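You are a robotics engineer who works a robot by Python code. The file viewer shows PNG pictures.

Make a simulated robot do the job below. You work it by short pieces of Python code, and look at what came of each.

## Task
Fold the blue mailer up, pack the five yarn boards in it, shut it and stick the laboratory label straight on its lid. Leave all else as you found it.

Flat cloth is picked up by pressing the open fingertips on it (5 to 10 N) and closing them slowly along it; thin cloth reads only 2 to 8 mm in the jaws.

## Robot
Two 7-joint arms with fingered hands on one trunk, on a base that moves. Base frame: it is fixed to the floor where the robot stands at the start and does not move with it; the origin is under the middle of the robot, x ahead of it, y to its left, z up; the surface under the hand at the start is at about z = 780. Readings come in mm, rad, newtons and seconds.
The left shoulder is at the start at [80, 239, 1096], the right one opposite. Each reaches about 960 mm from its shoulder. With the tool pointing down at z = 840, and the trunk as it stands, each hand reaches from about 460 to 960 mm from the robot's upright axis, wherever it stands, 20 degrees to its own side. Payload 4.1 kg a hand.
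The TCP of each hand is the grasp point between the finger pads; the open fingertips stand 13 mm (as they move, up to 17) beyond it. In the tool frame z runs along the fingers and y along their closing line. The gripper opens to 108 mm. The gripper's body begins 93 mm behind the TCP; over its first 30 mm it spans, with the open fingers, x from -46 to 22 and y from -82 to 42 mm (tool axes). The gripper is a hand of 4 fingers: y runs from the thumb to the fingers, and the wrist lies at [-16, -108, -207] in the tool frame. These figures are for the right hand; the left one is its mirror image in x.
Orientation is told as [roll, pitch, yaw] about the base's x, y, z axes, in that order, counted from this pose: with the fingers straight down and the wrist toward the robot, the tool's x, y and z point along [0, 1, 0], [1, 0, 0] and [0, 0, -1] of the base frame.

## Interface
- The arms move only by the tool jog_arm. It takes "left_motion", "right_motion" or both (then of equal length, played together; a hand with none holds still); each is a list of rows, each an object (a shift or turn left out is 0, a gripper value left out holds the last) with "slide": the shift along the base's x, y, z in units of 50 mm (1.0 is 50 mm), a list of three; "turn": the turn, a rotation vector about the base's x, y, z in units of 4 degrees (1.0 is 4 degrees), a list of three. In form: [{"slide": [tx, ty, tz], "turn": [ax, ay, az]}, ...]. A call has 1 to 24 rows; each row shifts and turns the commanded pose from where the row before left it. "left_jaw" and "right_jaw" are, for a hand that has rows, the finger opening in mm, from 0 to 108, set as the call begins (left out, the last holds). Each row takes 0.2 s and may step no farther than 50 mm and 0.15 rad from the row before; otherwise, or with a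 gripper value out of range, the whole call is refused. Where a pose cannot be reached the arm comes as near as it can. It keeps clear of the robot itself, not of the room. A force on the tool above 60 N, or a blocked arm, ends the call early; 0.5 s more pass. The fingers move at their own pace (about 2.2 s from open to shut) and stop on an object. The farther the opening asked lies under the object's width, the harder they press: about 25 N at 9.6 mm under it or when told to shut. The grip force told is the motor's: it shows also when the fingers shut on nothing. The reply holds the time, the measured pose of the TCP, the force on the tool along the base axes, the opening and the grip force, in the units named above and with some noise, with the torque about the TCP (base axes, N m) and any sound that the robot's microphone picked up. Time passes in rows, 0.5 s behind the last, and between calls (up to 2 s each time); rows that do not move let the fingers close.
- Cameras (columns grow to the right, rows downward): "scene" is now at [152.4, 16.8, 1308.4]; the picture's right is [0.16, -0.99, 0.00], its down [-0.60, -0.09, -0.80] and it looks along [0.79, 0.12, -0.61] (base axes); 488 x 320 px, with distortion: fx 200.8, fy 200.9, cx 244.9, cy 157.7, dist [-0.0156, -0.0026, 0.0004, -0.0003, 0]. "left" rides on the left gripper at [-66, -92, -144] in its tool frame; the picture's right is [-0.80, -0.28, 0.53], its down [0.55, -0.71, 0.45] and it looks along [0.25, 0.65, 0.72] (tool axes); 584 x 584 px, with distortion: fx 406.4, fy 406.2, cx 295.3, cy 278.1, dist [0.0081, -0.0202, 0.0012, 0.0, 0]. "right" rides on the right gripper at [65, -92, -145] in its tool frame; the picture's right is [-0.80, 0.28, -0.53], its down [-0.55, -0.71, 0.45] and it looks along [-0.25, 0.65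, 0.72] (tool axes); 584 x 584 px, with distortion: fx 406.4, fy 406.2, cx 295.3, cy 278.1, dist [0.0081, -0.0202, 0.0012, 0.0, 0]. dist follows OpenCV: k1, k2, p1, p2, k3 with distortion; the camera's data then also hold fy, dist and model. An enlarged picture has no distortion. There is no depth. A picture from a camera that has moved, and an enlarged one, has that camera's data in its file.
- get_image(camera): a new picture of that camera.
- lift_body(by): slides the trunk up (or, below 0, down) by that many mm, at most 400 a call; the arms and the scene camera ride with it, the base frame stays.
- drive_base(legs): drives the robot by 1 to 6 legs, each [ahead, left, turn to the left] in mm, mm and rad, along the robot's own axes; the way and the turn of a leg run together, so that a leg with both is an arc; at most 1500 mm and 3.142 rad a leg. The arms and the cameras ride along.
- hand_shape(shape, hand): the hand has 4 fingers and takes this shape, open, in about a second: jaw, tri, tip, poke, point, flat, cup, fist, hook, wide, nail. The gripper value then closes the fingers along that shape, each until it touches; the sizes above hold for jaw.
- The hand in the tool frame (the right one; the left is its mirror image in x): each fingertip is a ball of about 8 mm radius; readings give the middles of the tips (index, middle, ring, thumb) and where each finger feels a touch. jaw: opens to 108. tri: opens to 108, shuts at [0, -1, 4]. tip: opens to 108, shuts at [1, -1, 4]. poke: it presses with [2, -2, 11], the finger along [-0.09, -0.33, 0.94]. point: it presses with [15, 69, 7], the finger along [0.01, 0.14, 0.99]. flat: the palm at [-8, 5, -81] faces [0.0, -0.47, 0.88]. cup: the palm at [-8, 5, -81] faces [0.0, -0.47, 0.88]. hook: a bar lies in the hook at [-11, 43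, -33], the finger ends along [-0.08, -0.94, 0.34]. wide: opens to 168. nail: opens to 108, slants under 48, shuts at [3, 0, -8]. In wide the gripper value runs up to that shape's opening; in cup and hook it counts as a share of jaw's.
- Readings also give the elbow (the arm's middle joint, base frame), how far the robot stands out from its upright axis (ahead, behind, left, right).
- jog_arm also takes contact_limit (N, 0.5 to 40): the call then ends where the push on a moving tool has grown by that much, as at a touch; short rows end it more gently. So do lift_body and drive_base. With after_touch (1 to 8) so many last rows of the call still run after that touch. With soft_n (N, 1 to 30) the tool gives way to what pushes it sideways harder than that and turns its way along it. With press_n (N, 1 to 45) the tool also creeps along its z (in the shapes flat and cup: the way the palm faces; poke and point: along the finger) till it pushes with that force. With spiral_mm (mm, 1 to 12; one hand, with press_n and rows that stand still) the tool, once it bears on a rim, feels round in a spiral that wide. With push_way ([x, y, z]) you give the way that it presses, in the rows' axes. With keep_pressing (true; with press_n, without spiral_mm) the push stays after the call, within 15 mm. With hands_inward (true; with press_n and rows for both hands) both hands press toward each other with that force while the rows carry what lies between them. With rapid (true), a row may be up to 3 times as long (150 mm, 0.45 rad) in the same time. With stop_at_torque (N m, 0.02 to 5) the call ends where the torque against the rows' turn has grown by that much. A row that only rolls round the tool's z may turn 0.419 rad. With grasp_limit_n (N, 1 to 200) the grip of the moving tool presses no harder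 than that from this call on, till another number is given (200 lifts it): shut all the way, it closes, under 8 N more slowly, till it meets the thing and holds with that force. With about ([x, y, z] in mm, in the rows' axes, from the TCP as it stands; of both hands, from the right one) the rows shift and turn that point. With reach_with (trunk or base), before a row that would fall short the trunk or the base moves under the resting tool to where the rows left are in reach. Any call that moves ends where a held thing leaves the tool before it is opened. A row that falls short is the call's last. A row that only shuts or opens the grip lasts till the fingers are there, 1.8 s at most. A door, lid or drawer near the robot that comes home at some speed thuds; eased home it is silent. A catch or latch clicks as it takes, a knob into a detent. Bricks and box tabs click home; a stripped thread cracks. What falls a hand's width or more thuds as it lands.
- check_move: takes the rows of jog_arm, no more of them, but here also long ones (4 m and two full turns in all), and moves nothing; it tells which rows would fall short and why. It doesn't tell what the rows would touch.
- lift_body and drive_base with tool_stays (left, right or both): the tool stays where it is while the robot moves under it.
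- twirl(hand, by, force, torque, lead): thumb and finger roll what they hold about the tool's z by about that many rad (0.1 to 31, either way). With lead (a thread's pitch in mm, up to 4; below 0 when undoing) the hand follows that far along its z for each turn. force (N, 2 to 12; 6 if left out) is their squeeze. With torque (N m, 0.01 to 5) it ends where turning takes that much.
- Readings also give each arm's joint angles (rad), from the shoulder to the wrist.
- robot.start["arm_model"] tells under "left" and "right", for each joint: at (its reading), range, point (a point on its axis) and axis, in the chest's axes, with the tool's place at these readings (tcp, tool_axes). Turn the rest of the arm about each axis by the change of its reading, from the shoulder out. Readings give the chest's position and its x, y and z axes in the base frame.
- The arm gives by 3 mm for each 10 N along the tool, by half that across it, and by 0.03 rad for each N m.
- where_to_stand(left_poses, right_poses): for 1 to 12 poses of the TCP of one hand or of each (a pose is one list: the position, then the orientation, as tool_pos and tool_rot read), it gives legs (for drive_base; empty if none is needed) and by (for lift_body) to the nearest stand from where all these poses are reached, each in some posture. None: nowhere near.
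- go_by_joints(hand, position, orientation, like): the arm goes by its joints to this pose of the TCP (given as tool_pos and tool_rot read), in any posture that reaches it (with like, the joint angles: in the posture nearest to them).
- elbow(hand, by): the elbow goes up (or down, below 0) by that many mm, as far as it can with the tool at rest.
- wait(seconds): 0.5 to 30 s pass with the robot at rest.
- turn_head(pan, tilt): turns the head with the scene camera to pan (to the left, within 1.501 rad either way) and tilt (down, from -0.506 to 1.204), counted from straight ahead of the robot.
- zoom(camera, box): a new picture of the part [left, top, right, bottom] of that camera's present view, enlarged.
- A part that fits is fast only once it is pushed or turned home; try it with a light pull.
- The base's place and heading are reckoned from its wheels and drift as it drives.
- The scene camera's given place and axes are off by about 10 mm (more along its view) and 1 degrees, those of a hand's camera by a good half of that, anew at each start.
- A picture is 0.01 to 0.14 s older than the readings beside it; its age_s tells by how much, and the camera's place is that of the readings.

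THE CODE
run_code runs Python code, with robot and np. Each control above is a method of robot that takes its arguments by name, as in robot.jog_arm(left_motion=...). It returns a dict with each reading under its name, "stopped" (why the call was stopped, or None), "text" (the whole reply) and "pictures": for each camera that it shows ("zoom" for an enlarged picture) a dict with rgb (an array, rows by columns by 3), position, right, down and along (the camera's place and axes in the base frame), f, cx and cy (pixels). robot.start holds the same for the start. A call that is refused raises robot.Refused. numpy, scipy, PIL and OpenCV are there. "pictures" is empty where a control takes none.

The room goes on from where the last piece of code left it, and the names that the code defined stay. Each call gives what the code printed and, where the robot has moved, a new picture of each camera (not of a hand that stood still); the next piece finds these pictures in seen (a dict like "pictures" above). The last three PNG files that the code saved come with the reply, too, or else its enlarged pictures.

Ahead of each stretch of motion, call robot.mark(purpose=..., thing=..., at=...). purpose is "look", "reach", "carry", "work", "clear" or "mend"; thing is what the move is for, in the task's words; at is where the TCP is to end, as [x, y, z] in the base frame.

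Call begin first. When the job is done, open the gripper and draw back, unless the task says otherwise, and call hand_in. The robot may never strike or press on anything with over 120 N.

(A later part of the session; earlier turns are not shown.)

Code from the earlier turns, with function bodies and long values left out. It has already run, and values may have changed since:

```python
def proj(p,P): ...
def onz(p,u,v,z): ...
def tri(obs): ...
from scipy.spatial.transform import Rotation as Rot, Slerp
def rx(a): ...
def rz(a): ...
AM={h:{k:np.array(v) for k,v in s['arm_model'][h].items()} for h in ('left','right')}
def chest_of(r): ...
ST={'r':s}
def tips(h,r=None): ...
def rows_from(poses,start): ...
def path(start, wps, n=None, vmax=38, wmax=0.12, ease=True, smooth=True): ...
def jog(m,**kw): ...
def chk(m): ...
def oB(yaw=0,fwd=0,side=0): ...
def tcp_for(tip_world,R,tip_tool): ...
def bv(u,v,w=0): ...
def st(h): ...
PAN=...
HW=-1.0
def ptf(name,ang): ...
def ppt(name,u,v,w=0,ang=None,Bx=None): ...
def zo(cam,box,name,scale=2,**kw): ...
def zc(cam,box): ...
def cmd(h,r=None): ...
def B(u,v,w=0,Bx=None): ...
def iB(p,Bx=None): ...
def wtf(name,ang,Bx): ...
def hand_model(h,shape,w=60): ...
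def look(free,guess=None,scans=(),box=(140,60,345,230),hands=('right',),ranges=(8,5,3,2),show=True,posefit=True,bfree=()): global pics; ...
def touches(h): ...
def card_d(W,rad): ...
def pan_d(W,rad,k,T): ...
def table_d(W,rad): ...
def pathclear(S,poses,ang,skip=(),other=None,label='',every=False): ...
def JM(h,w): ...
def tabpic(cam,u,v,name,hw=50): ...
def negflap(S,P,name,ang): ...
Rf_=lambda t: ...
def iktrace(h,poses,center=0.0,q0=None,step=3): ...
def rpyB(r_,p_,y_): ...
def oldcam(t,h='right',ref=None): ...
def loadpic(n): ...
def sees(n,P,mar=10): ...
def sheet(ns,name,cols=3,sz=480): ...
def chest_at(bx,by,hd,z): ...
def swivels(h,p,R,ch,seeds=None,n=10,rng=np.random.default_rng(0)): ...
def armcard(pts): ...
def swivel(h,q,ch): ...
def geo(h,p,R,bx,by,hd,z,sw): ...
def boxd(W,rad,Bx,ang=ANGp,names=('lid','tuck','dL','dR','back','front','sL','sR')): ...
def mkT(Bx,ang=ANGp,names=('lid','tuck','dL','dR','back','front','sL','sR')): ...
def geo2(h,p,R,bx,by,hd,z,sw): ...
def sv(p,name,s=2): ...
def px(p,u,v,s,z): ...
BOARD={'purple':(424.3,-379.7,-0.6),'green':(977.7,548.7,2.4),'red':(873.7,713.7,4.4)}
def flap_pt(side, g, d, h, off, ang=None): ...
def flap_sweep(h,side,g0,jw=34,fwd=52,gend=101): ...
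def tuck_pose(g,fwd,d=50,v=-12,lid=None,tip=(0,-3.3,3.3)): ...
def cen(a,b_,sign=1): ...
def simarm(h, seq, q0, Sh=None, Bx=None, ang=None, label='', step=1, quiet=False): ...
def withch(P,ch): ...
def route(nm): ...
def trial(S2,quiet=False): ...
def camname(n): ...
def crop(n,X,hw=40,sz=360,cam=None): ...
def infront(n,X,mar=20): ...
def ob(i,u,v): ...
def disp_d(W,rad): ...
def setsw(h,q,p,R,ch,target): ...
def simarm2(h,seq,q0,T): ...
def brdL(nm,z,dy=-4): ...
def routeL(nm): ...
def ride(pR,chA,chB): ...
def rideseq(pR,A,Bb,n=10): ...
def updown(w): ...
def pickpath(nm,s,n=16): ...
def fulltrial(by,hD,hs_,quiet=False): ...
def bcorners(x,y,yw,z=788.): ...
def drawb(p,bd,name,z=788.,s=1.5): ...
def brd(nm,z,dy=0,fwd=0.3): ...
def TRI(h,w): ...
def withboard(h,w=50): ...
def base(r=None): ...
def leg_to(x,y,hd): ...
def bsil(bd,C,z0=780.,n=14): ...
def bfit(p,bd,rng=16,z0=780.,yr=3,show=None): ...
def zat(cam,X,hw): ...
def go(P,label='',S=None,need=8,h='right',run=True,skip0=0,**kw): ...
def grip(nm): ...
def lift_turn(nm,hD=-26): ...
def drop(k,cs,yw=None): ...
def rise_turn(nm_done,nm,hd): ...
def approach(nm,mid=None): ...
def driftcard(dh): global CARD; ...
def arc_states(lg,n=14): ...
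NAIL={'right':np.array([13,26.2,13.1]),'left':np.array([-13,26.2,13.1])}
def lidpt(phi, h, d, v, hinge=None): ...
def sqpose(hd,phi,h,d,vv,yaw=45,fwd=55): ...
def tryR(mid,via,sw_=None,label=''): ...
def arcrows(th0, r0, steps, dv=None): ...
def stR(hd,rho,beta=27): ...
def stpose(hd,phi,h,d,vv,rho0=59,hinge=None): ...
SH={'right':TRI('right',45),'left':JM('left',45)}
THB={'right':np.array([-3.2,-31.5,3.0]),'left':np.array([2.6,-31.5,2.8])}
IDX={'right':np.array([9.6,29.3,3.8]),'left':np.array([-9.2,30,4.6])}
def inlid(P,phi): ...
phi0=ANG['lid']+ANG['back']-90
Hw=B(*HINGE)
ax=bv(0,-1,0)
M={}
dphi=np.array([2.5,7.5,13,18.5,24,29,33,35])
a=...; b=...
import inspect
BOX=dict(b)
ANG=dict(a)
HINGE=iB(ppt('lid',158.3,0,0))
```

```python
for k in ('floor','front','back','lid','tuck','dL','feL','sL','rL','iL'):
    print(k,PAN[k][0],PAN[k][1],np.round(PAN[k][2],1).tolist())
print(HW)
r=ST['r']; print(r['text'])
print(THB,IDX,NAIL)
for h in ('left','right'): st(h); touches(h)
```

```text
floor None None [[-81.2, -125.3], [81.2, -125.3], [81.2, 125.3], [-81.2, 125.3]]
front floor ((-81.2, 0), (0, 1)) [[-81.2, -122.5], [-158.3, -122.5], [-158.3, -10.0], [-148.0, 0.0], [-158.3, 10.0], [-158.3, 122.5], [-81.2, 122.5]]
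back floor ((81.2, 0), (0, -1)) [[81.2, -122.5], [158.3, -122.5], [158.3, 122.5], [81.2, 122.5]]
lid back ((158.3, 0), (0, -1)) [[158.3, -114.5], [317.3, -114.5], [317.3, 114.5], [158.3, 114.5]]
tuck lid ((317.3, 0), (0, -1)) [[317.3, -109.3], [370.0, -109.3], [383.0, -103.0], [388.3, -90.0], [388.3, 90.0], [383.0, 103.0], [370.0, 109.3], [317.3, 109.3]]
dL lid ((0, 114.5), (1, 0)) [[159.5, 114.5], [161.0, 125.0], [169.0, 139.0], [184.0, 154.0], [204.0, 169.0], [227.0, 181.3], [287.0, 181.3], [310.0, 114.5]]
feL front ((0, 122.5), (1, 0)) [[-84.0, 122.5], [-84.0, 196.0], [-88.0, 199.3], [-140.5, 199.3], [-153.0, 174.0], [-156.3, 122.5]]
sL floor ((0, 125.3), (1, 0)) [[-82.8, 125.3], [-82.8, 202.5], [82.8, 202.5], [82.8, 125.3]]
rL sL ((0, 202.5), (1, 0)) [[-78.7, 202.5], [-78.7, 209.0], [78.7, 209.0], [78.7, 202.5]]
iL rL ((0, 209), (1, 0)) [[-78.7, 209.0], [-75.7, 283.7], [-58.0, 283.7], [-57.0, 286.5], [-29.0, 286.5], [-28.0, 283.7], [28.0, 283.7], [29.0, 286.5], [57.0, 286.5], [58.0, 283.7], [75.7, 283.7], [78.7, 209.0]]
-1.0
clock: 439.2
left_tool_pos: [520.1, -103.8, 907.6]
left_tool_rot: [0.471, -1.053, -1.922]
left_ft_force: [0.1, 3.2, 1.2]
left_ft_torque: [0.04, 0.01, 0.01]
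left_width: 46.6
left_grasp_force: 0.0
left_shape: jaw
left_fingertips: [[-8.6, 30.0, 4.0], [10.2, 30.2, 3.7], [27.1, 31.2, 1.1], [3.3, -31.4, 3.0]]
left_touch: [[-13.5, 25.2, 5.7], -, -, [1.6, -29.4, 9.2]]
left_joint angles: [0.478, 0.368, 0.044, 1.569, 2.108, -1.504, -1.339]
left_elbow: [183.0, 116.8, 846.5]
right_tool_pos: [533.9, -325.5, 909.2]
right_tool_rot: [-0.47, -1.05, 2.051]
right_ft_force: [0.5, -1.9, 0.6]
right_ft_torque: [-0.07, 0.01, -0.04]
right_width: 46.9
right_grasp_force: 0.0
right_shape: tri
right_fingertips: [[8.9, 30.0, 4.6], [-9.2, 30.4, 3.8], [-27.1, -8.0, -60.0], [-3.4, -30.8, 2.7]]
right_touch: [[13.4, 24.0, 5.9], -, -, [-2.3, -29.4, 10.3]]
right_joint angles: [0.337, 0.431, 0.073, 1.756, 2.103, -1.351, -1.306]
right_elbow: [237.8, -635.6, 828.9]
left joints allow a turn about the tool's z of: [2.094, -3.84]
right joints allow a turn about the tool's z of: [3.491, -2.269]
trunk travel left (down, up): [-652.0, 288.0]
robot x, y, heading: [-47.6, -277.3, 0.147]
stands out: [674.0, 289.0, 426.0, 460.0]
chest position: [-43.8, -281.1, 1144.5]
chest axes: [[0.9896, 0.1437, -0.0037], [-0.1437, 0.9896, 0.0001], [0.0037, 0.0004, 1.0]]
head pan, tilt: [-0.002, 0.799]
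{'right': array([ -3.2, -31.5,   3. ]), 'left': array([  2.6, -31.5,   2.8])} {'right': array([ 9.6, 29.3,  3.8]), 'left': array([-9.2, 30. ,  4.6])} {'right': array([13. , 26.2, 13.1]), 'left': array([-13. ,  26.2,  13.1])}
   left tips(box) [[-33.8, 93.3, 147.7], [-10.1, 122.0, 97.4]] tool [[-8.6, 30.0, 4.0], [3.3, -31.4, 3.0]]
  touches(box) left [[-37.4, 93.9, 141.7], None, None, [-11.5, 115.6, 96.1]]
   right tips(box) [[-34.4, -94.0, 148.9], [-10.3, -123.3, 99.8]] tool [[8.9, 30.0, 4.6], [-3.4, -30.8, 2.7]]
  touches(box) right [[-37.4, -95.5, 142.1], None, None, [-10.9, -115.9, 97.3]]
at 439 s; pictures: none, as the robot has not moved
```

```python
print(BOARD if not isinstance(BOARD,np.ndarray) else BOARD.round(1))
r=ST['r']; ch=chest_of(r)
ANGr=dict(ANG); ANGr.update(lid=50,tuck=60,back=86)
def tipsJ(h,w):
    sg=1 if h=='right' else -1; y=w/2+7.3
    return np.array([sg*9,y-0.6,4.0]),np.array([sg*(0.7-0.125*y),-y-0.6,2.8])
qL=np.array(r['left_joint angles']); qR=np.array(r['right_joint angles'])
for yaw,fwd,w,vi in [(-84,20,80,-25),(-84,25,70,-10),(-84,30,60,0),(-84,35,50,10),(-84,40,40,20)]:
    R=oB(yaw,fwd,0); ix,th=tipsJ('left',w); p=tcp_for(B(94,vi,62),R,ix)
    print(yaw,fwd,w,'thumb',iB(p+R@th).round(1),'tcp',p.round(0))
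    s=cmd('left')
    P=path(s,[(s[0]+bv(10,30,25),None),(B(115,130,120),Slerp([0,1],Rot.from_matrix([s[1],R]))(0.7).as_matrix()),(p+bv(15,0,10),R),(p,R)],n=16)
    simarm('left',withch(P,ch),qL,Sh=JM('left',w),ang=ANGr)
```

```text
{'purple': (np.float64(416.4210192626441), np.float64(-377.68472122091356), np.float64(-54.67723245543036)), 'green': (984.9, 532.5, 1.0), 'red': (887.8, 690.7, 2.3), 'yellow': (983.2, 300.4, -2.9), 'black': (1008.2, 136.0, -5.4)}
-84 20 80 thumb [98.8 65.3 30.8] tcp [ 644. -186.  832.]
 q [ 0.87  0.33 -0.43  1.32  1.47 -1.31 -0.9 ] sw [ 37. 648.] elb [302.  74. 937.] {'card': (146, 1), 'box': (63, 15), 'table': (61, 0), 'hcard': (150, 1), 'hbox': (-7, 15), 'hdisp': (162, 5), 'wall': (376, 13), 'marg': (46, 1), 'err': (0, 15)}
-84 25 70 thumb [99.4 68.2 27.3] tcp [ 644. -176.  830.]
 q [ 0.84  0.33 -0.38  1.29  1.53 -1.3  -0.98] sw [ 35. 652.] elb [294.  78. 928.] {'card': (146, 3), 'box': (77, 15), 'table': (61, 0), 'hcard': (150, 2), 'hbox': (-9, 15), 'hdisp': (155, 6), 'wall': (377, 13), 'marg': (46, 1), 'err': (0, 15)}
-84 30 60 thumb [100.1  66.2  25.7] tcp [ 644. -172.  829.]
 q [ 0.81  0.33 -0.32  1.26  1.6  -1.3  -1.05] sw [ 33. 657.] elb [289.  78. 921.] {'card': (145, 3), 'box': (85, 15), 'table': (60, 0), 'hcard': (149, 3), 'hbox': (-10, 15), 'hdisp': (147, 6), 'wall': (378, 13), 'marg': (47, 1), 'err': (0, 15)}
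-84 35 50 thumb [100.7  64.6  25.9] tcp [ 644. -167.  829.]
 q [ 0.79  0.32 -0.27  1.22  1.66 -1.31 -1.13] sw [ 31. 663.] elb [284.  77. 915.] {'card': (144, 4), 'box': (94, 15), 'table': (60, 0), 'hcard': (148, 4), 'hbox': (-11, 15), 'hdisp': (138, 7), 'wall': (378, 13), 'marg': (47, 1), 'err': (0, 15)}
-84 40 40 thumb [101.2  63.6  27.8] tcp [ 644. -163.  830.]
 q [ 0.78  0.31 -0.22  1.17  1.72 -1.32 -1.2 ] sw [ 30. 669.] elb [281.  76. 911.] {'card': (143, 4), 'box': (99, 15), 'table': (60, 0), 'hcard': (147, 4), 'hbox': (-13, 15), 'hdisp': (128, 7), 'wall': (379, 13), 'marg': (47, 1), 'err': (0, 15)}
at 439 s; pictures: none, as the robot has not moved
```

```python
def parts(h,S,p,R,ang,names=('lid','tuck','back','front','sL','sR','rL','rR','dL','dR'),n=5):
    out=[]
    for k,A in S.items():
        W=A[:,:3]@R.T+p; best=min((float(pan_d(W,A[:,3],q,wtf(q,ang,BOX)).min()),q,int(pan_d(W,A[:,3],q,wtf(q,ang,BOX)).argmin()),len(A)) for q in names)
        out.append((round(best[0],1),k,best[1],'%d/%d'%(best[2],best[3])))
    return sorted(out)[:n]
ANGr['back']=88
for yaw,fwd,sd,w,vi in [(-84,20,0,80,-25),(-86,20,-8,80,-25),(-88,22,-12,80,-25),(-88,25,-15,70,-15),(-90,25,-15,70,-15)]:
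    R=oB(yaw,fwd,sd); ix,th=tipsJ('left',w); p=tcp_for(B(94,vi,62),R,ix)
    print(yaw,fwd,sd,w,'thumb',iB(p+R@th).round(1),'tcp',p.round(0),parts('left',JM('left',w),p,R,ANGr))
    s=cmd('left')
    P=path(s,[(s[0]+bv(10,30,25),None),(B(115,130,120),Slerp([0,1],Rot.from_matrix([s[1],R]))(0.7).as_matrix()),(p+bv(15,0,10),R),(p,R)],n=16)
    simarm('left',withch(P,ch),qL,Sh=JM('left',w),ang=ANGr)
print(AM['left']['range'].round(2))
print(iB(ppt('lid',158.3,0,0,ang=ANGr)))
```

```text
-84 20 0 80 thumb [98.8 65.3 30.8] tcp [ 644. -186.  832.] [(-4.7, 'thumb', 'lid', '8/19'), (-0.3, 'index', 'back', '12/16'), (19.4, 'middle', 'back', '15/18'), (26.7, 'cam', 'dL', '0/10'), (36.1, 'palm', 'lid', '16/42')]
 q [ 0.87  0.33 -0.43  1.32  1.47 -1.31 -0.9 ] sw [ 37. 648.] elb [302.  74. 937.] {'card': (146, 1), 'box': (66, 15), 'table': (61, 0), 'hcard': (150, 1), 'hbox': (-7, 0), 'hdisp': (162, 5), 'wall': (376, 13), 'marg': (46, 1), 'err': (0, 15)}
-86 20 -8 80 thumb [97.5 64.8 29.1] tcp [ 643. -186.  831.] [(0.8, 'thumb', 'back', '10/19'), (1.9, 'index', 'back', '14/16'), (20.9, 'middle', 'back', '17/18'), (38.7, 'ring', 'back', '12/16'), (39.8, 'cam', 'dL', '0/10')]
 q [ 0.95  0.31 -0.43  1.14  1.56 -1.4  -0.92] sw [ 38. 675.] elb [322.  60. 960.] {'card': (146, 3), 'box': (69, 15), 'table': (61, 0), 'hcard': (150, 3), 'hbox': (-7, 0), 'hdisp': (157, 5), 'wall': (358, 13), 'marg': (46, 8), 'err': (0, 15)}
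-88 22 -12 80 thumb [97.7 63.3 25.5] tcp [ 644. -187.  829.] [(2.0, 'index', 'back', '15/16'), (3.8, 'thumb', 'back', '14/19'), (20.7, 'middle', 'back', '17/18'), (38.9, 'ring', 'back', '15/16'), (47.3, 'cam', 'dL', '0/10')]
 q [ 0.99  0.28 -0.4   1.    1.63 -1.45 -0.97] sw [ 38. 692.] elb [334.  48. 973.] {'card': (145, 3), 'box': (70, 14), 'table': (61, 0), 'hcard': (149, 3), 'hbox': (-7, 0), 'hdisp': (151, 6), 'wall': (343, 13), 'marg': (41, 8), 'err': (0, 15)}
-88 25 -15 70 thumb [95.5 62.3 25. ] tcp [ 643. -182.  828.] [(2.1, 'index', 'back', '15/16'), (2.6, 'thumb', 'back', '14/19'), (20.6, 'middle', 'back', '17/18'), (38.7, 'ring', 'back', '15/16'), (45.9, 'palm', 'lid', '16/42')]
 q [ 1.    0.28 -0.37  0.93  1.67 -1.47 -0.99] sw [ 37. 700.] elb [335.  47. 975.] {'card': (145, 4), 'box': (76, 14), 'table': (61, 0), 'hcard': (149, 3), 'hbox': (-6, 0), 'hdisp': (145, 6), 'wall': (340, 13), 'marg': (39, 8), 'err': (0, 15)}
-90 25 -15 70 thumb [98.2 62.2 25. ] tcp [ 644. -182.  828.] [(2.1, 'index', 'back', '15/16'), (5.8, 'thumb', 'back', '14/19'), (20.6, 'middle', 'back', '17/18'), (38.7, 'ring', 'back', '15/16'), (49.0, 'palm', 'lid', '16/42')]
 q [ 1.04  0.26 -0.37  0.85  1.68 -1.51 -1.05] sw [ 38. 707.] elb [343.  38. 986.] {'card': (145, 4), 'box': (73, 14), 'table': (61, 0), 'hcard': (149, 3), 'hbox': (-6, 0), 'hdisp': (145, 6), 'wall': (332, 13), 'marg': (36, 9), 'err': (0, 15)}
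[[-1.15  2.97]
 [-0.4   2.57]
 [-2.57  2.57]
 [ 0.03  2.51]
 [-2.86  2.86]
 [-2.01  2.01]
 [-3.    3.  ]]
[83.22  0.   75.31]
at 439 s; pictures: none, as the robot has not moved
```

```python
def tuckpt(phi,tau,s,off,v,hinge=None):
    H=HINGE if hinge is None else hinge; a_=np.radians(phi); b_=np.radians(phi+tau)
    return B(H[0]-159*np.sin(a_)-s*np.sin(b_)+off*np.cos(b_),v,H[2]+159*np.cos(a_)+s*np.cos(b_)+off*np.sin(b_))
print(iB(tuckpt(62.9,61.9,71,0,0)),iB(ppt('tuck',388.3,0,0)),iB(ppt('tuck',388.3,0,-2.2)),iB(tuckpt(62.9,61.9,71,2.2,0)))
def Rmix(R1,R2,t): return Slerp([0,1],Rot.from_matrix([R1,R2]))(t).as_matrix()
RLb=oB(-88,22,-12); ixL,thL=tipsJ('left',80); pLb=tcp_for(B(94,-25,60),RLb,ixL)
sL=cmd('left'); sR=cmd('right')
ixR,thR=tipsJ('right',55)
RR0=oB(0,5,0); pR0=tcp_for(tuckpt(47,60,42,10.2+22,15),RR0,thR)
print(iB(sL[0]),iB(pLb),iB(sR[0]),iB(pR0))
n=22
PL=path(sL,[(sL[0]+bv(15,16,25),None),(sL[0]+bv(45,52,38),Rmix(sL[1],RLb,0.1)),(B(128,140,135),Rmix(sL[1],RLb,0.6)),(pLb+bv(28,35,28),Rmix(sL[1],RLb,0.95)),(pLb+bv(16,0,0),RLb)],n=n)
PR=path(sR,[(sR[0]+bv(15,-16,25),None),(sR[0]+bv(15,-52,62),Rmix(sR[1],RR0,0.08)),(B(-25,-135,235),Rmix(sR[1],RR0,0.45)),(pR0+bv(3,-45,18),Rmix(sR[1],RR0,0.85)),(pR0,RR0)],n=n)
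for ph in (46,55,63):
    A_=dict(ANG); A_.update(lid=ph,tuck=60,back=86)
    pathclear(JM('left',80),PL,A_,label='L%d'%ph,other=(TRI('right',55),PR))
    pathclear(TRI('right',55),PR,A_,label='R%d'%ph)
simarm('left',withch(PL,ch),qL,Sh=JM('left',80),ang=ANGr); simarm('right',withch(PR,ch),qR,Sh=TRI('right',55),ang=ANGr)
m={'left_motion':rows_from(PL,sL),'right_motion':rows_from(PR,sR)}
print([round(np.linalg.norm(x['turn'])*4/57.3,3) for x in m['right_motion']]); print([round(np.linalg.norm(x['slide'])*50) for x in m['right_motion']]); print([round(np.linalg.norm(x['slide'])*50) for x in m['left_motion']])
chk(m)
```

```text
[-117.77   -0.    107.12] [-116.2     0.    110.61] [-117.42    0.    112.44] [-119.03   -0.    108.92]
[-19.85 109.51 124.9 ] [98.37 19.98 44.64] [ -20.16 -111.15  126.68] [-48.77  18.65 208.03]
L46 [(0, -9.2, 'middle', 'lid'), (1, -7.3, 'index', 'tuck'), (2, -7.1, 'index', 'lid'), (3, 9.3, 'index', 'lid'), (4, 22.7, 'index', 'lid'), (5, 29.2, 'index', 'lid'), (6, 38.0, 'index', 'lid'), (7, 48.0, 'index', 'lid'), (8, 58.0, 'index', 'lid'), (9, 63.6, 'thumb', 'sL'), (10, 66.1, 'thumb', 'sL'), (11, 67.0, 'thumb', 'back'), (12, 64.1, 'thumb', 'back'), (13, 56.2, 'thumb', 'back'), (14, 45.5, 'thumb', 'back'), (15, 36.3, 'thumb', 'back'), (16, 31.6, 'thumb', 'back'), (17, 29.0, 'thumb', 'back'), (18, 27.1, 'index', 'back'), (19, 21.8, 'index', 'back'), (20, 17.9, 'index', 'back'), (21, 15.9, 'index', 'back')]
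R46 [(0, -8.5, 'middle', 'lid'), (1, -3.4, 'index', 'lid'), (2, 24.2, 'index', 'lid'), (3, 31.1, 'index', 'lid'), (4, 37.2, 'index', 'lid'), (5, 42.7, 'index', 'lid'), (6, 47.4, 'index', 'lid'), (7, 47.1, 'thumb', 'lid'), (8, 43.9, 'thumb', 'lid'), (9, 41.1, 'thumb', 'lid'), (10, 38.1, 'thumb', 'lid'), (11, 30.5, 'thumb', 'tuck'), (12, 22.4, 'thumb', 'tuck'), (13, 18.4, 'thumb', 'tuck'), (14, 19.8, 'thumb', 'tuck'), (15, 21.1, 'thumb', 'tuck'), (16, 22.1, 'thumb', 'tuck'), (17, 22.7, 'thumb', 'tuck'), (18, 22.0, 'thumb', 'tuck'), (19, 17.0, 'middle', 'lid'), (20, 9.8, 'index', 'tuck'), (21, 6.2, 'middle', 'lid')]
L55 [(0, -8.2, 'index', 'lid'), (1, 5.2, 'index', 'lid'), (2, 17.1, 'index', 'lid'), (3, 30.2, 'index', 'lid'), (4, 41.9, 'index', 'lid'), (5, 48.2, 'index', 'lid'), (6, 55.7, 'index', 'lid'), (7, 63.4, 'thumb', 'sL'), (8, 62.2, 'thumb', 'sL'), (9, 63.6, 'thumb', 'sL'), (10, 66.1, 'thumb', 'sL'), (11, 67.0, 'thumb', 'back'), (12, 64.1, 'thumb', 'back'), (13, 56.2, 'thumb', 'back'), (14, 45.5, 'thumb', 'back'), (15, 36.3, 'thumb', 'back'), (16, 31.6, 'thumb', 'back'), (17, 29.0, 'thumb', 'back'), (18, 27.1, 'index', 'back'), (19, 21.8, 'index', 'back'), (20, 17.9, 'index', 'back'), (21, 15.9, 'index', 'back')]
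R55 [(0, -7.5, 'index', 'lid'), (1, 14.2, 'index', 'lid'), (2, 41.1, 'index', 'lid'), (3, 50.2, 'index', 'lid'), (4, 57.5, 'index', 'lid'), (5, 57.6, 'thumb', 'dR'), (6, 55.6, 'thumb', 'dR'), (7, 52.8, 'thumb', 'lid'), (8, 49.5, 'thumb', 'lid'), (9, 46.1, 'thumb', 'lid'), (10, 42.2, 'thumb', 'lid'), (11, 37.5, 'thumb', 'lid'), (12, 34.3, 'thumb', 'lid'), (13, 34.2, 'thumb', 'tuck'), (14, 36.4, 'thumb', 'tuck'), (15, 38.4, 'thumb', 'tuck'), (16, 40.0, 'thumb', 'tuck'), (17, 41.1, 'thumb', 'tuck'), (18, 40.8, 'thumb', 'tuck'), (19, 37.5, 'thumb', 'tuck'), (20, 33.7, 'index', 'lid'), (21, 30.6, 'middle', 'lid')]
L63 [(0, 8.4, 'thumb', 'rL'), (1, 17.6, 'thumb', 'dL'), (2, 30.7, 'thumb', 'dL'), (3, 49.2, 'thumb', 'dL'), (4, 59.6, 'index', 'lid'), (5, 63.3, 'thumb', 'dL'), (6, 65.1, 'thumb', 'sL'), (7, 63.4, 'thumb', 'sL'), (8, 62.2, 'thumb', 'sL'), (9, 63.6, 'thumb', 'sL'), (10, 66.1, 'thumb', 'sL'), (11, 67.0, 'thumb', 'back'), (12, 64.1, 'thumb', 'back'), (13, 56.2, 'thumb', 'back'), (14, 45.5, 'thumb', 'back'), (15, 36.3, 'thumb', 'back'), (16, 31.6, 'thumb', 'back'), (17, 29.0, 'thumb', 'back'), (18, 27.1, 'index', 'back'), (19, 21.8, 'index', 'back'), (20, 17.9, 'index', 'back'), (21, 15.9, 'index', 'back')]
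R63 [(0, 8.5, 'thumb', 'dR'), (1, 29.2, 'thumb', 'dR'), (2, 58.6, 'thumb', 'dR'), (3, 63.7, 'thumb', 'dR'), (4, 66.3, 'thumb', 'dR'), (5, 67.4, 'thumb', 'dR'), (6, 67.0, 'thumb', 'dR'), (7, 65.2, 'thumb', 'lid'), (8, 62.6, 'thumb', 'lid'), (9, 59.6, 'thumb', 'lid'), (10, 55.8, 'thumb', 'lid'), (11, 51.2, 'thumb', 'lid'), (12, 47.8, 'thumb', 'lid'), (13, 47.7, 'thumb', 'tuck'), (14, 49.2, 'thumb', 'tuck'), (15, 50.9, 'thumb', 'tuck'), (16, 52.4, 'thumb', 'tuck'), (17, 53.7, 'thumb', 'tuck'), (18, 53.7, 'thumb', 'tuck'), (19, 50.9, 'thumb', 'tuck'), (20, 47.6, 'thumb', 'tuck'), (21, 45.8, 'thumb', 'tuck')]
 q [ 1.06  0.25 -0.39  0.84  1.62 -1.47 -1.06] sw [ 37. 708.] elb [348.  31. 993.] {'card': (119, 4), 'box': (67, 21), 'table': (59, 0), 'hcard': (123, 5), 'hbox': (-9, 0), 'hdisp': (138, 8), 'wall': (334, 18), 'marg': (37, 11), 'err': (0, 21)}
 q [ 2.02  0.69 -1.89  2.3   1.01 -1.29  2.26] sw [125. 407.] elb [ 414. -519. 1352.] {'card': (595, 21), 'box': (187, 0), 'table': (39, 0), 'hcard': (530, 21), 'hbox': (-9, 0), 'hdisp': (500, 21), 'wall': (454, 0), 'marg': (3, 14), 'err': (0, 21)}
[np.float64(0.0), np.float64(0.044), np.float64(0.092), np.float64(0.097), np.float64(0.098), np.float64(0.098), np.float64(0.098), np.float64(0.098), np.float64(0.098), np.float64(0.098), np.float64(0.098), np.float64(0.098), np.float64(0.098), np.float64(0.098), np.float64(0.098), np.float64(0.098), np.float64(0.098), np.float64(0.098), np.float64(0.098), np.float64(0.098), np.float64(0.078), np.float64(0.039)]
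[18, 31, 33, 11, 10, 10, 9, 8, 8, 7, 7, 10, 13, 15, 16, 17, 17, 16, 15, 17, 14, 7]
[11, 18, 17, 21, 15, 13, 16, 18, 18, 17, 14, 10, 8, 12, 17, 20, 21, 20, 18, 18, 14, 7]
every row is in reach
left fingertips at the last pose, as now bent (base frame): [[655.0, -214.0, 838.0], [674.0, -212.0, 834.0], [692.0, -210.0, 833.0], [657.0, -156.0, 815.0]]
right fingertips at the last pose, as now bent (base frame): [[526.0, -186.0, 989.0], [527.0, -204.0, 989.0], [485.0, -224.0, 1049.0], [466.0, -201.0, 984.0]]
at 439 s; pictures: scene
```

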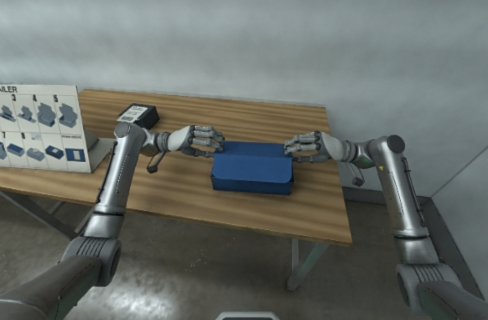

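```python
def fold_path(w,yaw,f0,f1,f2,v,ph0=50,ph1=58,ph2=70):
    ix,th=tipsJ('right',w); W=[]
    for ph,ta,s,off,f in [(ph0,60,42,10.2,f0),((ph0+ph1)/2,75,40,10.2,f0+(f1-f0)*0.3),(ph1,90,37,10.2,f0+(f1-f0)*0.7),(ph1+2,103,35,10.2,f1),(ph2,103,35,10.2,f2)]:
        R=oB(yaw,f,0); p=tcp_for(tuckpt(ph,ta,s,off,v),R,th); W.append((p,R))
        print('   ',ph,ta,'index(h,d,v)',inlid(p+R@ix,ph))
    return W
for w,yaw,f0,f1,f2 in [(42,0,22,24,34),(42,15,22,24,34),(36,10,30,32,42)]:
    print('==',w,yaw,f0)
    W=fold_path(w,yaw,f0,f1,f2,15)
    RR0=W[0][1]; pR0=W[0][0]+bv(-8,0,28)
    PR=path(sR,[(sR[0]+bv(15,-16,25),None),(sR[0]+bv(15,-52,62),Rmix(sR[1],RR0,0.08)),(B(-35,-135,225),Rmix(sR[1],RR0,0.5)),(pR0+bv(3,-45,14),Rmix(sR[1],RR0,0.88)),(pR0,RR0)],n=20)
    for dz in (0,100):
        c2=(ch[0]+[0,0,dz],ch[1]) if isinstance(ch,tuple) else None
        q=simarm('right',withch(PR,c2),qR,Sh=TRI('right',w),ang=ANGr,label='dz%d'%dz)
        q=simarm('right',withch(path(PR[-1],W,n=14),c2),q,Sh=TRI('right',w),ang=ANGr,label='   fold')
print(AM['right']['range'].round(2))
```

```text
== 42 0 22
    50 60 index(h,d,v) [161.2 -18.1  26.8]
    54.0 75 index(h,d,v) [148.7 -11.7  26.8]
    58 90 index(h,d,v) [136.1  -8.9  26.8]
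    60 103 index(h,d,v) [126.8  -8.7  26.8]
    70 103 index(h,d,v) [126.8  -8.7  26.8]
dz0 q [ 2.51  0.32 -2.43  2.42  0.72 -1.08  2.95] sw [164. 361.] elb [ 297. -364. 1461.] {'card': (620, 19), 'box': (177, 14), 'table': (40, 0), 'hcard': (537, 19), 'hbox': (-9, 0), 'hdisp': (514, 19), 'wall': (453, 0), 'marg': (3, 17), 'err': (-17, 15)}
   fold q [ 2.02  0.22 -2.37  2.33  0.55 -1.71  2.97] sw [144. 379.] elb [ 410. -356. 1297.] {'card': (597, 10), 'box': (122, 10), 'table': (198, 13), 'hcard': (530, 7), 'hbox': (-10, 8), 'hdisp': (490, 9), 'wall': (540, 7), 'marg': (3, 13), 'err': (0, 13)}
dz100 q [ 0.17 -0.37 -0.67  2.05 -0.83 -1.49  0.44] sw [-14. 386.] elb [ 108. -340.  903.] {'card': (620, 19), 'box': (183, 14), 'table': (95, 0), 'hcard': (537, 19), 'hbox': (-9, 0), 'hdisp': (514, 19), 'wall': (453, 0), 'marg': (3, 19), 'err': (0, 19)}
   fold q [-0.03 -0.16 -0.76  1.86 -1.03 -1.04  0.86] sw [-11. 432.] elb [  55. -427.  869.] {'card': (597, 10), 'box': (122, 10), 'table': (196, 13), 'hcard': (530, 7), 'hbox': (-10, 8), 'hdisp': (490, 9), 'wall': (540, 7), 'marg': (4, 0), 'err': (0, 13)}
== 42 15 22
    50 60 index(h,d,v) [164.9 -15.   40.1]
    54.0 75 index(h,d,v) [152.6  -8.8  40.1]
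    58 90 index(h,d,v) [140.2  -6.3  40. ]
    60 103 index(h,d,v) [131.   -6.3  39.9]
    70 103 index(h,d,v) [131.2  -7.1  38.8]
dz0 q [ 2.37  0.5  -2.44  2.43  0.38 -1.11  2.79] sw [153. 340.] elb [ 345. -435. 1441.] {'card': (649, 19), 'box': (184, 14), 'table': (39, 0), 'hcard': (524, 19), 'hbox': (-8, 0), 'hdisp': (505, 19), 'wall': (453, 1), 'marg': (3, 16), 'err': (-1, 16)}
   fold q [ 2.05  0.26 -2.54  2.34  0.19 -1.59  2.97] sw [152. 356.] elb [ 409. -370. 1313.] {'card': (629, 7), 'box': (114, 11), 'table': (194, 13), 'hcard': (518, 8), 'hbox': (-10, 7), 'hdisp': (481, 9), 'wall': (541, 7), 'marg': (3, 13), 'err': (0, 13)}
dz100 q [ 0.24 -0.21 -0.68  2.17 -0.51 -1.53  0.35] sw [ -5. 366.] elb [ 145. -391.  889.] {'card': (649, 19), 'box': (176, 17), 'table': (94, 0), 'hcard': (524, 19), 'hbox': (-8, 0), 'hdisp': (505, 19), 'wall': (453, 1), 'marg': (6, 13), 'err': (0, 19)}
   fold q [-0.03 -0.06 -0.75  1.98 -0.71 -0.92  0.61] sw [ -5. 411.] elb [  62. -465.  863.] {'card': (629, 7), 'box': (114, 11), 'table': (188, 13), 'hcard': (518, 8), 'hbox': (-10, 7), 'hdisp': (481, 9), 'wall': (541, 7), 'marg': (20, 0), 'err': (0, 13)}
== 36 10 30
    50 60 index(h,d,v) [172.4 -14.2  34. ]
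    54.0 75 index(h,d,v) [160.2  -8.4  34. ]
    58 90 index(h,d,v) [147.7  -6.3  33.9]
    60 103 index(h,d,v) [138.5  -6.4  33.9]
    70 103 index(h,d,v) [138.7  -6.8  33. ]
dz0 q [ 2.41  0.36 -2.47  2.48  0.43 -1.31  2.97] sw [159. 328.] elb [ 330. -382. 1438.] {'card': (650, 19), 'box': (171, 15), 'table': (39, 0), 'hcard': (533, 19), 'hbox': (-8, 0), 'hdisp': (514, 19), 'wall': (453, 1), 'marg': (3, 18), 'err': (-18, 16)}
   fold q [ 1.95  0.2  -2.48  2.34  0.28 -1.86  2.97] sw [146. 362.] elb [ 420. -359. 1270.] {'card': (627, 8), 'box': (124, 10), 'table': (177, 13), 'hcard': (525, 7), 'hbox': (-10, 4), 'hdisp': (490, 10), 'wall': (551, 7), 'marg': (3, 12), 'err': (0, 13)}
dz100 q [ 0.01 -0.37 -0.69  2.14 -0.74 -1.23  0.26] sw [-20. 362.] elb [  61. -349.  896.] {'card': (650, 19), 'box': (180, 14), 'table': (94, 0), 'hcard': (533, 19), 'hbox': (-8, 0), 'hdisp': (514, 19), 'wall': (453, 1), 'marg': (3, 19), 'err': (0, 19)}
   fold q [-0.23 -0.24 -0.64  1.9  -1.   -0.58  0.66] sw [-24. 424.] elb [ -12. -407.  880.] {'card': (627, 8), 'box': (124, 10), 'table': (177, 13), 'hcard': (525, 7), 'hbox': (-10, 4), 'hdisp': (490, 10), 'wall': (551, 7), 'marg': (4, 0), 'err': (0, 13)}
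[[-1.15  2.97]
 [-0.4   2.57]
 [-2.57  2.57]
 [ 0.03  2.51]
 [-2.86  2.86]
 [-2.01  2.01]
 [-3.    3.  ]]
at 439 s; pictures: none, as the robot has not moved
```

```python
def sideR(rho,beta,pitch,yaw):
    # left hand from the left side; pitch>0 lifts the wrist, yaw>0 brings the wrist toward the front
    Rb_=rz(-BOX['yaw'])@stR('left',rho,beta)
    return rz(BOX['yaw']+yaw)@rx(pitch)@Rb_
def angs(ph,ta,back=88.5): 
    A_=dict(ANG); A_.update(lid=ph+90-back,tuck=ta,back=back,front=87); return A_
HINGE=iB(ppt('lid',158.3,0,0,ang=angs(60,100))); print(HINGE)
def tuckP(ph,ta,s,off,v): return ppt('tuck',317.3+s,v,-off,ang=angs(ph,ta))
def lidP(ph,h,off,v): return ppt('lid',158.3+h,v,-off,ang=angs(ph,100))
print(iB(tuckP(60,103,35,10.2,80)),iB(tuckP(60,103,71,0,80)),iB(tuckP(70,103,35,10.2,80)),iB(tuckP(70,103,71,0,80)))
STS=[(50,60,41),(54,75,39.5),(58,90,37),(60,103,35),(70,103,35)]
NM=('lid','tuck','front','sL','rL','dL')
TT=[{q:wtf(q,angs(ph,ta),BOX) for q in NM} for ph,ta,s in STS]
def evalpose(rho,beta,pitch,yaw,w,v,drho=10):
    S=JM('left',w); ix,th=tipsJ('left',w); out=[]
    for j,(ph,ta,s) in enumerate(STS):
        R=sideR(rho,beta,pitch,yaw)
        if j==4: R=Rot.from_rotvec(bv(0,-1,0)*np.radians(drho)).as_matrix()@R
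        p=tcp_for(tuckP(ph,ta,s,10.2,v),R,th)
        def dd(A,names): W=A[:,:3]@R.T+p; return min(pan_d(W,A[:,3],q,TT[j][q]).min() for q in names)
        nrm=(tuckP(ph,ta,s,0,v)-tuckP(ph,ta,s,1,v))@R
        out.append((dd(S['thumb'][:-4],NM),dd(S['thumb'],('front','sL','rL')),dd(np.r_[S['index'],S['middle'],S['ring']],NM),dd(np.r_[S['palm'],S['cam']],NM),nrm))
    return out
R=sideR(55,27,20,0); print(iB(B(0,0,0)+R@np.array([16,-108,-207])))
for prm in [(55,27,20,0,54,80),(55,27,30,15,50,75),(65,27,25,10,60,80),(45,27,25,25,45,75),(55,20,30,0,50,80),(50,15,30,15,45,75)]:
    o=evalpose(*prm); R=sideR(*prm[:4]); print(prm,'wrist',iB(B(0,0,0)+R@np.array([16,-108,-207])).round(0))
    for x in o: print('    ',np.round(x[:4],1),x[4].round(2))
```

```text
[82.72  0.   75.21]
[-73.51  80.   124.79] [-74.28  80.    87.38] [-79.59  80.    96.84] [-73.85  80.    59.86]
[  7.33 224.31  66.32]
(55, 27, 20, 0, 54, 80) wrist [  7. 224.  66.]
     [ 6.9 89.3  6.3 49.9] [ 0.92 -0.06  0.39]
     [ 5.8 68.2 -2.  43.3] [0.96 0.21 0.19]
     [ 3.7 50.4 -6.8 39.5] [ 0.89  0.45 -0.02]
     [-0.6 42.3 -7.5 38.8] [ 0.77  0.6  -0.19]
     [-0.6 13.6 -7.5 38.8] [ 0.77  0.6  -0.19]
(55, 27, 30, 15, 50, 75) wrist [-47. 204. 104.]
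     [12.  89.2  3.  50.2] [0.82 0.1  0.56]
     [12.  68.1 -5.7 43.2] [0.83 0.38 0.4 ]
     [10.5 50.3 -6.5 40.4] [0.76 0.63 0.19]
     [ 6.8 42.2 -7.3 40.2] [0.64 0.77 0.01]
     [ 6.8 13.6 -7.3 40.2] [0.64 0.77 0.01]
(65, 27, 25, 10, 60, 80) wrist [-33. 216.  85.]
     [10.1 89.3  4.  47.7] [0.89 0.17 0.42]
     [ 9.3 68.1 -5.4 41.2] [0.86 0.45 0.25]
     [ 7.2 50.4 -5.9 37.5] [0.73 0.68 0.06]
     [ 2.9 42.3 -7.4 36.8] [ 0.57  0.81 -0.11]
     [ 2.9 13.7 -7.4 36.8] [ 0.57  0.81 -0.11]
(45, 27, 25, 25, 45, 75) wrist [-83. 201.  87.]
     [11.  89.2  8.4 54.8] [ 0.78 -0.06  0.62]
     [12.7 68.1  0.3 45.3] [0.82 0.24 0.51]
     [12.9 50.3 -4.3 41.5] [0.78 0.53 0.35]
     [11.9 42.2 -5.3 41.9] [0.68 0.71 0.19]
     [11.9 13.6 -5.3 41.9] [0.68 0.71 0.19]
(55, 20, 30, 0, 50, 80) wrist [-16. 216.  89.]
     [ 9.5 89.2  4.7 52.5] [ 0.86 -0.01  0.51]
     [ 8.9 68.1 -3.6 45.7] [0.91 0.25 0.32]
     [ 7.2 50.3 -7.5 42.7] [0.86 0.5  0.1 ]
     [ 4.1 42.2 -7.5 42.3] [ 0.76  0.65 -0.08]
     [ 4.1 13.6 -7.5 42.3] [ 0.76  0.65 -0.08]
(50, 15, 30, 15, 45, 75) wrist [-85. 205.  75.]
     [ 9.9 89.3  9.1 53.6] [ 0.8  -0.09  0.59]
     [11.9 68.1  1.1 44.5] [0.84 0.22 0.49]
     [12.4 50.3 -3.5 41. ] [0.79 0.51 0.34]
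     [11.7 42.3 -4.4 41.4] [0.69 0.7  0.19]
     [11.7 13.6 -4.4 41.4] [0.69 0.7  0.19]
at 439 s; pictures: none, as the robot has not moved
```

```python
for prm in [(55,27,30,15),(50,20,30,15),(45,27,30,20)]:
    for w in (55,60,65,70):
        o=evalpose(*prm,w,75); print(prm,w,[round(x[2],1) for x in o])
def foldW(prm,w,v,sts=STS,drho=10):
    ix,th=tipsJ('left',w); W=[]
    for j,(ph,ta,s) in enumerate(sts):
        R=sideR(*prm)
        if ph>62: R=Rot.from_rotvec(bv(0,-1,0)*np.radians(ph-60)).as_matrix()@R
        W.append((tcp_for(tuckP(ph,ta,s,10.2,v),R,th),R))
    return W
prm=(50,20,30,15); wL=62
W=foldW(prm,wL,75); RL0=W[0][1]; pL0=tcp_for(tuckP(47,60,42,10.2+18,78),RL0,tipsJ('left',wL)[1])
print(iB(sL[0]),iB(pL0),np.degrees(Rot.from_matrix(RL0@sL[1].T).magnitude()))
RRb=oB(88,22,12); ixR,thR=tipsJ('right',80); pRb=tcp_for(B(94,80,60),RRb,ixR); print('R thumb',iB(pRb+RRb@thR),parts('right',TRI('right',80),pRb,RRb,angs(50,60,88)))
n=18
PL=path(sL,[(sL[0]+bv(15,18,25),None),(sL[0]+bv(8,58,62),Rmix(sL[1],RL0,0.15)),(pL0+bv(5,62,10),Rmix(sL[1],RL0,0.7)),(pL0,RL0)],n=n)
PR=path(sR,[(sR[0]+bv(15,-16,25),None),(sR[0]+bv(45,-48,38),Rmix(sR[1],RRb,0.1)),(B(128,-125,135),Rmix(sR[1],RRb,0.55)),(pRb+bv(30,-45,30),Rmix(sR[1],RRb,0.95)),(pRb+bv(16,0,0),RRb)],n=n)
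for ph in (46,55):
    A_=angs(ph,60,86)
    pathclear(JM('left',wL),PL,A_,label='L%d'%ph,other=(TRI('right',80),PR))
    pathclear(TRI('right',80),PR,A_,label='R%d'%ph)
q=simarm('left',withch(PL,ch),qL,Sh=JM('left',wL),ang=angs(46,60)); simarm('left',withch(path(PL[-1],W,n=14),ch),q,Sh=JM('left',wL),ang=angs(60,100))
simarm('right',withch(PR,ch),qR,Sh=TRI('right',80),ang=angs(46,60))
m={'left_motion':rows_from(PL,sL),'right_motion':rows_from(PR,sR)}
for h in ('left','right'): print([round(float(np.linalg.norm(x['turn']))*4/57.3,2) for x in m[h+'_motion']],[round(np.linalg.norm(x['slide'])*50) for x in m[h+'_motion']])
print(robot.check_move(**m)['text'][:200])
```

```text
(55, 27, 30, 15) 55 [np.float64(6.7), np.float64(-2.2), np.float64(-7.5), np.float64(-7.5), np.float64(-7.5)]
(55, 27, 30, 15) 60 [np.float64(10.4), np.float64(1.3), np.float64(-4.3), np.float64(-5.8), np.float64(-5.8)]
(55, 27, 30, 15) 65 [np.float64(14.1), np.float64(4.9), np.float64(-1.0), np.float64(-2.5), np.float64(-2.5)]
(55, 27, 30, 15) 70 [np.float64(17.8), np.float64(8.4), np.float64(2.4), np.float64(0.7), np.float64(0.7)]
(50, 20, 30, 15) 55 [np.float64(14.9), np.float64(6.4), np.float64(1.4), np.float64(0.2), np.float64(0.2)]
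(50, 20, 30, 15) 60 [np.float64(19.0), np.float64(10.4), np.float64(5.2), np.float64(4.0), np.float64(4.0)]
(50, 20, 30, 15) 65 [np.float64(23.1), np.float64(14.4), np.float64(9.1), np.float64(7.7), np.float64(7.7)]
(50, 20, 30, 15) 70 [np.float64(27.3), np.float64(18.4), np.float64(12.9), np.float64(11.5), np.float64(11.5)]
(45, 27, 30, 20) 55 [np.float64(13.8), np.float64(5.3), np.float64(0.3), np.float64(-0.9), np.float64(-0.9)]
(45, 27, 30, 20) 60 [np.float64(17.7), np.float64(9.1), np.float64(3.9), np.float64(2.7), np.float64(2.7)]
(45, 27, 30, 20) 65 [np.float64(21.6), np.float64(12.9), np.float64(7.5), np.float64(6.2), np.float64(6.2)]
(45, 27, 30, 20) 70 [np.float64(25.6), np.float64(16.7), np.float64(11.2), np.float64(9.7), np.float64(9.7)]
[-19.85 109.51 124.9 ] [-50.05  62.67 216.5 ] 71.82944582811785
R thumb [97.68 -8.34 23.47] [(2.1, 'index', 'back', '15/16'), (3.8, 'thumb', 'back', '14/19'), (20.8, 'middle', 'back', '17/18'), (24.6, 'cam', 'lid', '0/10'), (39.7, 'ring', 'back', '12/18')]
L46 [(0, -7.5, 'middle', 'lid'), (1, -5.2, 'index', 'lid'), (2, 16.8, 'index', 'lid'), (3, 35.6, 'index', 'lid'), (4, 40.9, 'index', 'lid'), (5, 45.3, 'index', 'lid'), (6, 49.1, 'index', 'lid'), (7, 52.2, 'index', 'lid'), (8, 49.0, 'thumb', 'lid'), (9, 45.7, 'thumb', 'lid'), (10, 40.1, 'thumb', 'tuck'), (11, 34.5, 'thumb', 'tuck'), (12, 28.8, 'thumb', 'tuck'), (13, 22.2, 'thumb', 'tuck'), (14, 17.9, 'thumb', 'tuck'), (15, 18.0, 'thumb', 'tuck'), (16, 17.6, 'thumb', 'tuck'), (17, 17.2, 'thumb', 'tuck')]
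R46 [(0, -9.0, 'index', 'tuck'), (1, -1.8, 'index', 'lid'), (2, 15.6, 'index', 'lid'), (3, 32.3, 'index', 'lid'), (4, 44.1, 'index', 'lid'), (5, 57.1, 'index', 'lid'), (6, 58.7, 'thumb', 'sR'), (7, 59.5, 'thumb', 'back'), (8, 56.2, 'thumb', 'back'), (9, 47.1, 'thumb', 'back'), (10, 38.5, 'thumb', 'back'), (11, 35.2, 'thumb', 'back'), (12, 32.9, 'thumb', 'back'), (13, 31.1, 'thumb', 'back'), (14, 30.1, 'thumb', 'back'), (15, 23.5, 'index', 'back'), (16, 18.5, 'index', 'back'), (17, 15.9, 'index', 'back')]
L55 [(0, -0.7, 'index', 'lid'), (1, 18.5, 'index', 'lid'), (2, 37.7, 'index', 'lid'), (3, 54.3, 'index', 'lid'), (4, 60.2, 'index', 'lid'), (5, 59.8, 'thumb', 'dL'), (6, 56.9, 'thumb', 'dL'), (7, 53.4, 'thumb', 'dL'), (8, 49.3, 'thumb', 'lid'), (9, 45.7, 'thumb', 'lid'), (10, 42.8, 'thumb', 'lid'), (11, 40.5, 'thumb', 'lid'), (12, 38.4, 'thumb', 'lid'), (13, 36.4, 'thumb', 'tuck'), (14, 34.6, 'thumb', 'tuck'), (15, 35.3, 'thumb', 'tuck'), (16, 35.3, 'thumb', 'tuck'), (17, 35.1, 'thumb', 'tuck')]
R55 [(0, 4.4, 'index', 'lid'), (1, 22.7, 'index', 'lid'), (2, 38.5, 'index', 'lid'), (3, 52.6, 'index', 'lid'), (4, 62.2, 'index', 'lid'), (5, 61.2, 'thumb', 'sR'), (6, 58.7, 'thumb', 'sR'), (7, 59.5, 'thumb', 'back'), (8, 56.2, 'thumb', 'back'), (9, 47.1, 'thumb', 'back'), (10, 38.5, 'thumb', 'back'), (11, 35.2, 'thumb', 'back'), (12, 32.9, 'thumb', 'back'), (13, 31.1, 'thumb', 'back'), (14, 30.1, 'thumb', 'back'), (15, 23.5, 'index', 'back'), (16, 18.5, 'index', 'back'), (17, 15.9, 'index', 'back')]
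 q [ 0.52  0.69 -0.35  2.25  1.22 -0.97  0.68] sw [ 45. 426.] elb [168. 210. 906.] {'card': (132, 3), 'box': (161, 17), 'table': (60, 0), 'hcard': (137, 3), 'hbox': (-6, 0), 'hdisp': (174, 1), 'wall': (497, 1), 'marg': (26, 17), 'err': (0, 17)}
 q [ 0.33  0.63 -0.43  2.19  1.15 -0.76  0.33] sw [ 44. 442.] elb [109. 191. 857.] {'card': (297, 7), 'box': (125, 10), 'table': (127, 13), 'hcard': (306, 8), 'hbox': (-8, 9), 'hdisp': (346, 9), 'wall': (511, 7), 'marg': (26, 0), 'err': (0, 13)}
 q [ 0.96  0.31 -0.45  1.09  1.59 -1.29 -0.84] sw [ 40. 682.] elb [ 406. -506.  962.] {'card': (654, 17), 'box': (46, 17), 'table': (38, 0), 'hcard': (481, 17), 'hbox': (-8, 0), 'hdisp': (390, 17), 'wall': (305, 14), 'marg': (54, 7), 'err': (0, 17)}
[0.0, 0.02, 0.08, 0.08, 0.08, 0.08, 0.08, 0.08, 0.08, 0.08, 0.08, 0.08, 0.08, 0.08, 0.08, 0.08, 0.07, 0.03] [15, 24, 29, 20, 9, 9, 9, 9, 9, 9, 8, 8, 8, 11, 13, 15, 13, 7]
[0.0, 0.0, 0.04, 0.04, 0.07, 0.07, 0.07, 0.07, 0.07, 0.06, 0.06, 0.06, 0.06, 0.06, 0.05, 0.02, 0.01, 0.01] [14, 22, 26, 20, 22, 27, 27, 23, 16, 16, 21, 25, 26, 25, 23, 23, 19, 9]
every row is in reach
left fingertips at the last pose, as now bent (base frame): [[514.0, -170.0, 1014.0], [524.0, -159.0, 1002.0], [534.0, -147.0, 992.0], [467.0, -141.0, 986.0]]
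right fingertips at
at 439 s; pictures: scene
```

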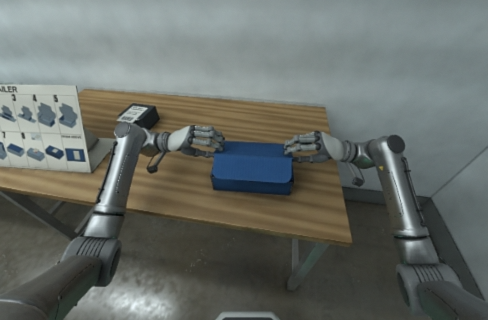

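```python
wL=55; W=foldW(prm,wL,75); RL0=W[0][1]
pL0=tcp_for(tuckP(52,60,42,10.2+20,128),RL0,tipsJ('left',wL)[1])
RRb=oB(88,22,13); pRb=tcp_for(B(94,74,60),RRb,ixR)
n=17
PL=path(sL,[(sL[0]+bv(14,17,24),None),(sL[0]+bv(10,48,52),Rmix(sL[1],RL0,0.2)),(pL0+bv(10,38,-4),Rmix(sL[1],RL0,0.65)),(pL0,RL0)],n=n)
PR=path(sR,[(sR[0]+bv(15,-16,25),None),(sR[0]+bv(45,-46,36),Rmix(sR[1],RRb,0.1)),(B(126,-122,130),Rmix(sR[1],RRb,0.55)),(pRb+bv(28,-45,28),Rmix(sR[1],RRb,0.95)),(pRb+bv(14,0,0),RRb)],n=n)
A_=angs(46,60,86)
pathclear(JM('left',wL),PL,A_,label='L',other=(TRI('right',80),PR)); pathclear(TRI('right',80),PR,A_,label='R')
simarm('left',withch(PL,ch),qL,Sh=JM('left',wL),ang=A_); simarm('right',withch(PR,ch),qR,Sh=TRI('right',80),ang=A_)
m={'left_motion':rows_from(PL,sL),'right_motion':rows_from(PR,sR)}
t=robot.check_move(**m)['text']; print(t[:60]); assert 'fall short' not in t
robot.mark(purpose='reach',thing='tuck of the blue mailer lid',at=[float(x) for x in pL0])
r=jog(m,left_jaw=wL,right_jaw=80)
print(r['left_joint angles'],r['right_joint angles'],r['left_elbow'],r['right_elbow'])
zo('scene',[170,80,340,192],'z1.png',ang=angs(52,60,86))
```

```text
L [(0, -7.5, 'middle', 'lid'), (1, -7.4, 'index', 'lid'), (2, 7.2, 'index', 'lid'), (3, 19.2, 'index', 'lid'), (4, 23.6, 'index', 'lid'), (5, 25.7, 'index', 'lid'), (6, 27.6, 'index', 'lid'), (7, 29.7, 'index', 'lid'), (8, 30.0, 'middle', 'lid'), (9, 28.8, 'middle', 'lid'), (10, 27.5, 'middle', 'lid'), (11, 25.1, 'middle', 'lid'), (12, 21.2, 'middle', 'lid'), (13, 16.9, 'middle', 'lid'), (14, 11.1, 'ring', 'lid'), (15, 5.7, 'ring', 'lid'), (16, 3.8, 'ring', 'lid')]
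R [(0, -9.0, 'index', 'tuck'), (1, -1.1, 'index', 'lid'), (2, 17.0, 'index', 'lid'), (3, 32.5, 'index', 'lid'), (4, 44.9, 'index', 'lid'), (5, 56.3, 'thumb', 'sR'), (6, 54.3, 'thumb', 'sR'), (7, 54.1, 'thumb', 'back'), (8, 48.4, 'thumb', 'back'), (9, 38.8, 'thumb', 'back'), (10, 33.1, 'thumb', 'back'), (11, 30.6, 'thumb', 'back'), (12, 29.0, 'thumb', 'back'), (13, 28.2, 'thumb', 'back'), (14, 21.9, 'index', 'back'), (15, 16.7, 'index', 'back'), (16, 13.9, 'index', 'back')]
 q [ 0.42  0.78 -0.24  2.26  1.38 -0.96  0.55] sw [ 48. 427.] elb [125. 236. 908.] {'card': (140, 3), 'box': (182, 0), 'table': (61, 0), 'hcard': (145, 3), 'hbox': (-8, 0), 'hdisp': (176, 1), 'wall': (499, 1), 'marg': (26, 16), 'err': (0, 16)}
 q [ 0.95  0.32 -0.45  1.09  1.6  -1.3  -0.83] sw [ 40. 681.] elb [ 406. -510.  961.] {'card': (660, 16), 'box': (49, 16), 'table': (38, 0), 'hcard': (486, 16), 'hbox': (-9, 0), 'hdisp': (396, 16), 'wall': (304, 13), 'marg': (55, 7), 'err': (0, 16)}
every row is in reach
left fingertips at the last pose, as n
t 443.8 stopped: None
  left pos [475.3, -101.5, 986.0] rpy [-45.1 -20.8 -21. ] F [-0.9, -0.6, 0.5] T [0.01, -0.03, 0.01] w 54.5 g 0.0
  right pos [657.9, -176.8, 826.0] rpy [ 14.  -21.3  86.4] F [0.4, -0.7, -0.5] T [0.0, -0.02, 0.03] w 79.7 g 0.0
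  > left joints allow a turn about the tool's z of: [3.491, -2.269]
  > right joints allow a turn about the tool's z of: [3.142, -0.349]
[0.414, 0.78, -0.239, 2.276, 1.374, -0.955, 0.559] [0.941, 0.326, -0.442, 1.119, 1.592, -1.306, -0.813] [125.5, 239.6, 908.8] [403.4, -513.9, 960.0]
at 444 s; pictures: scene, right, left, z1.png
```

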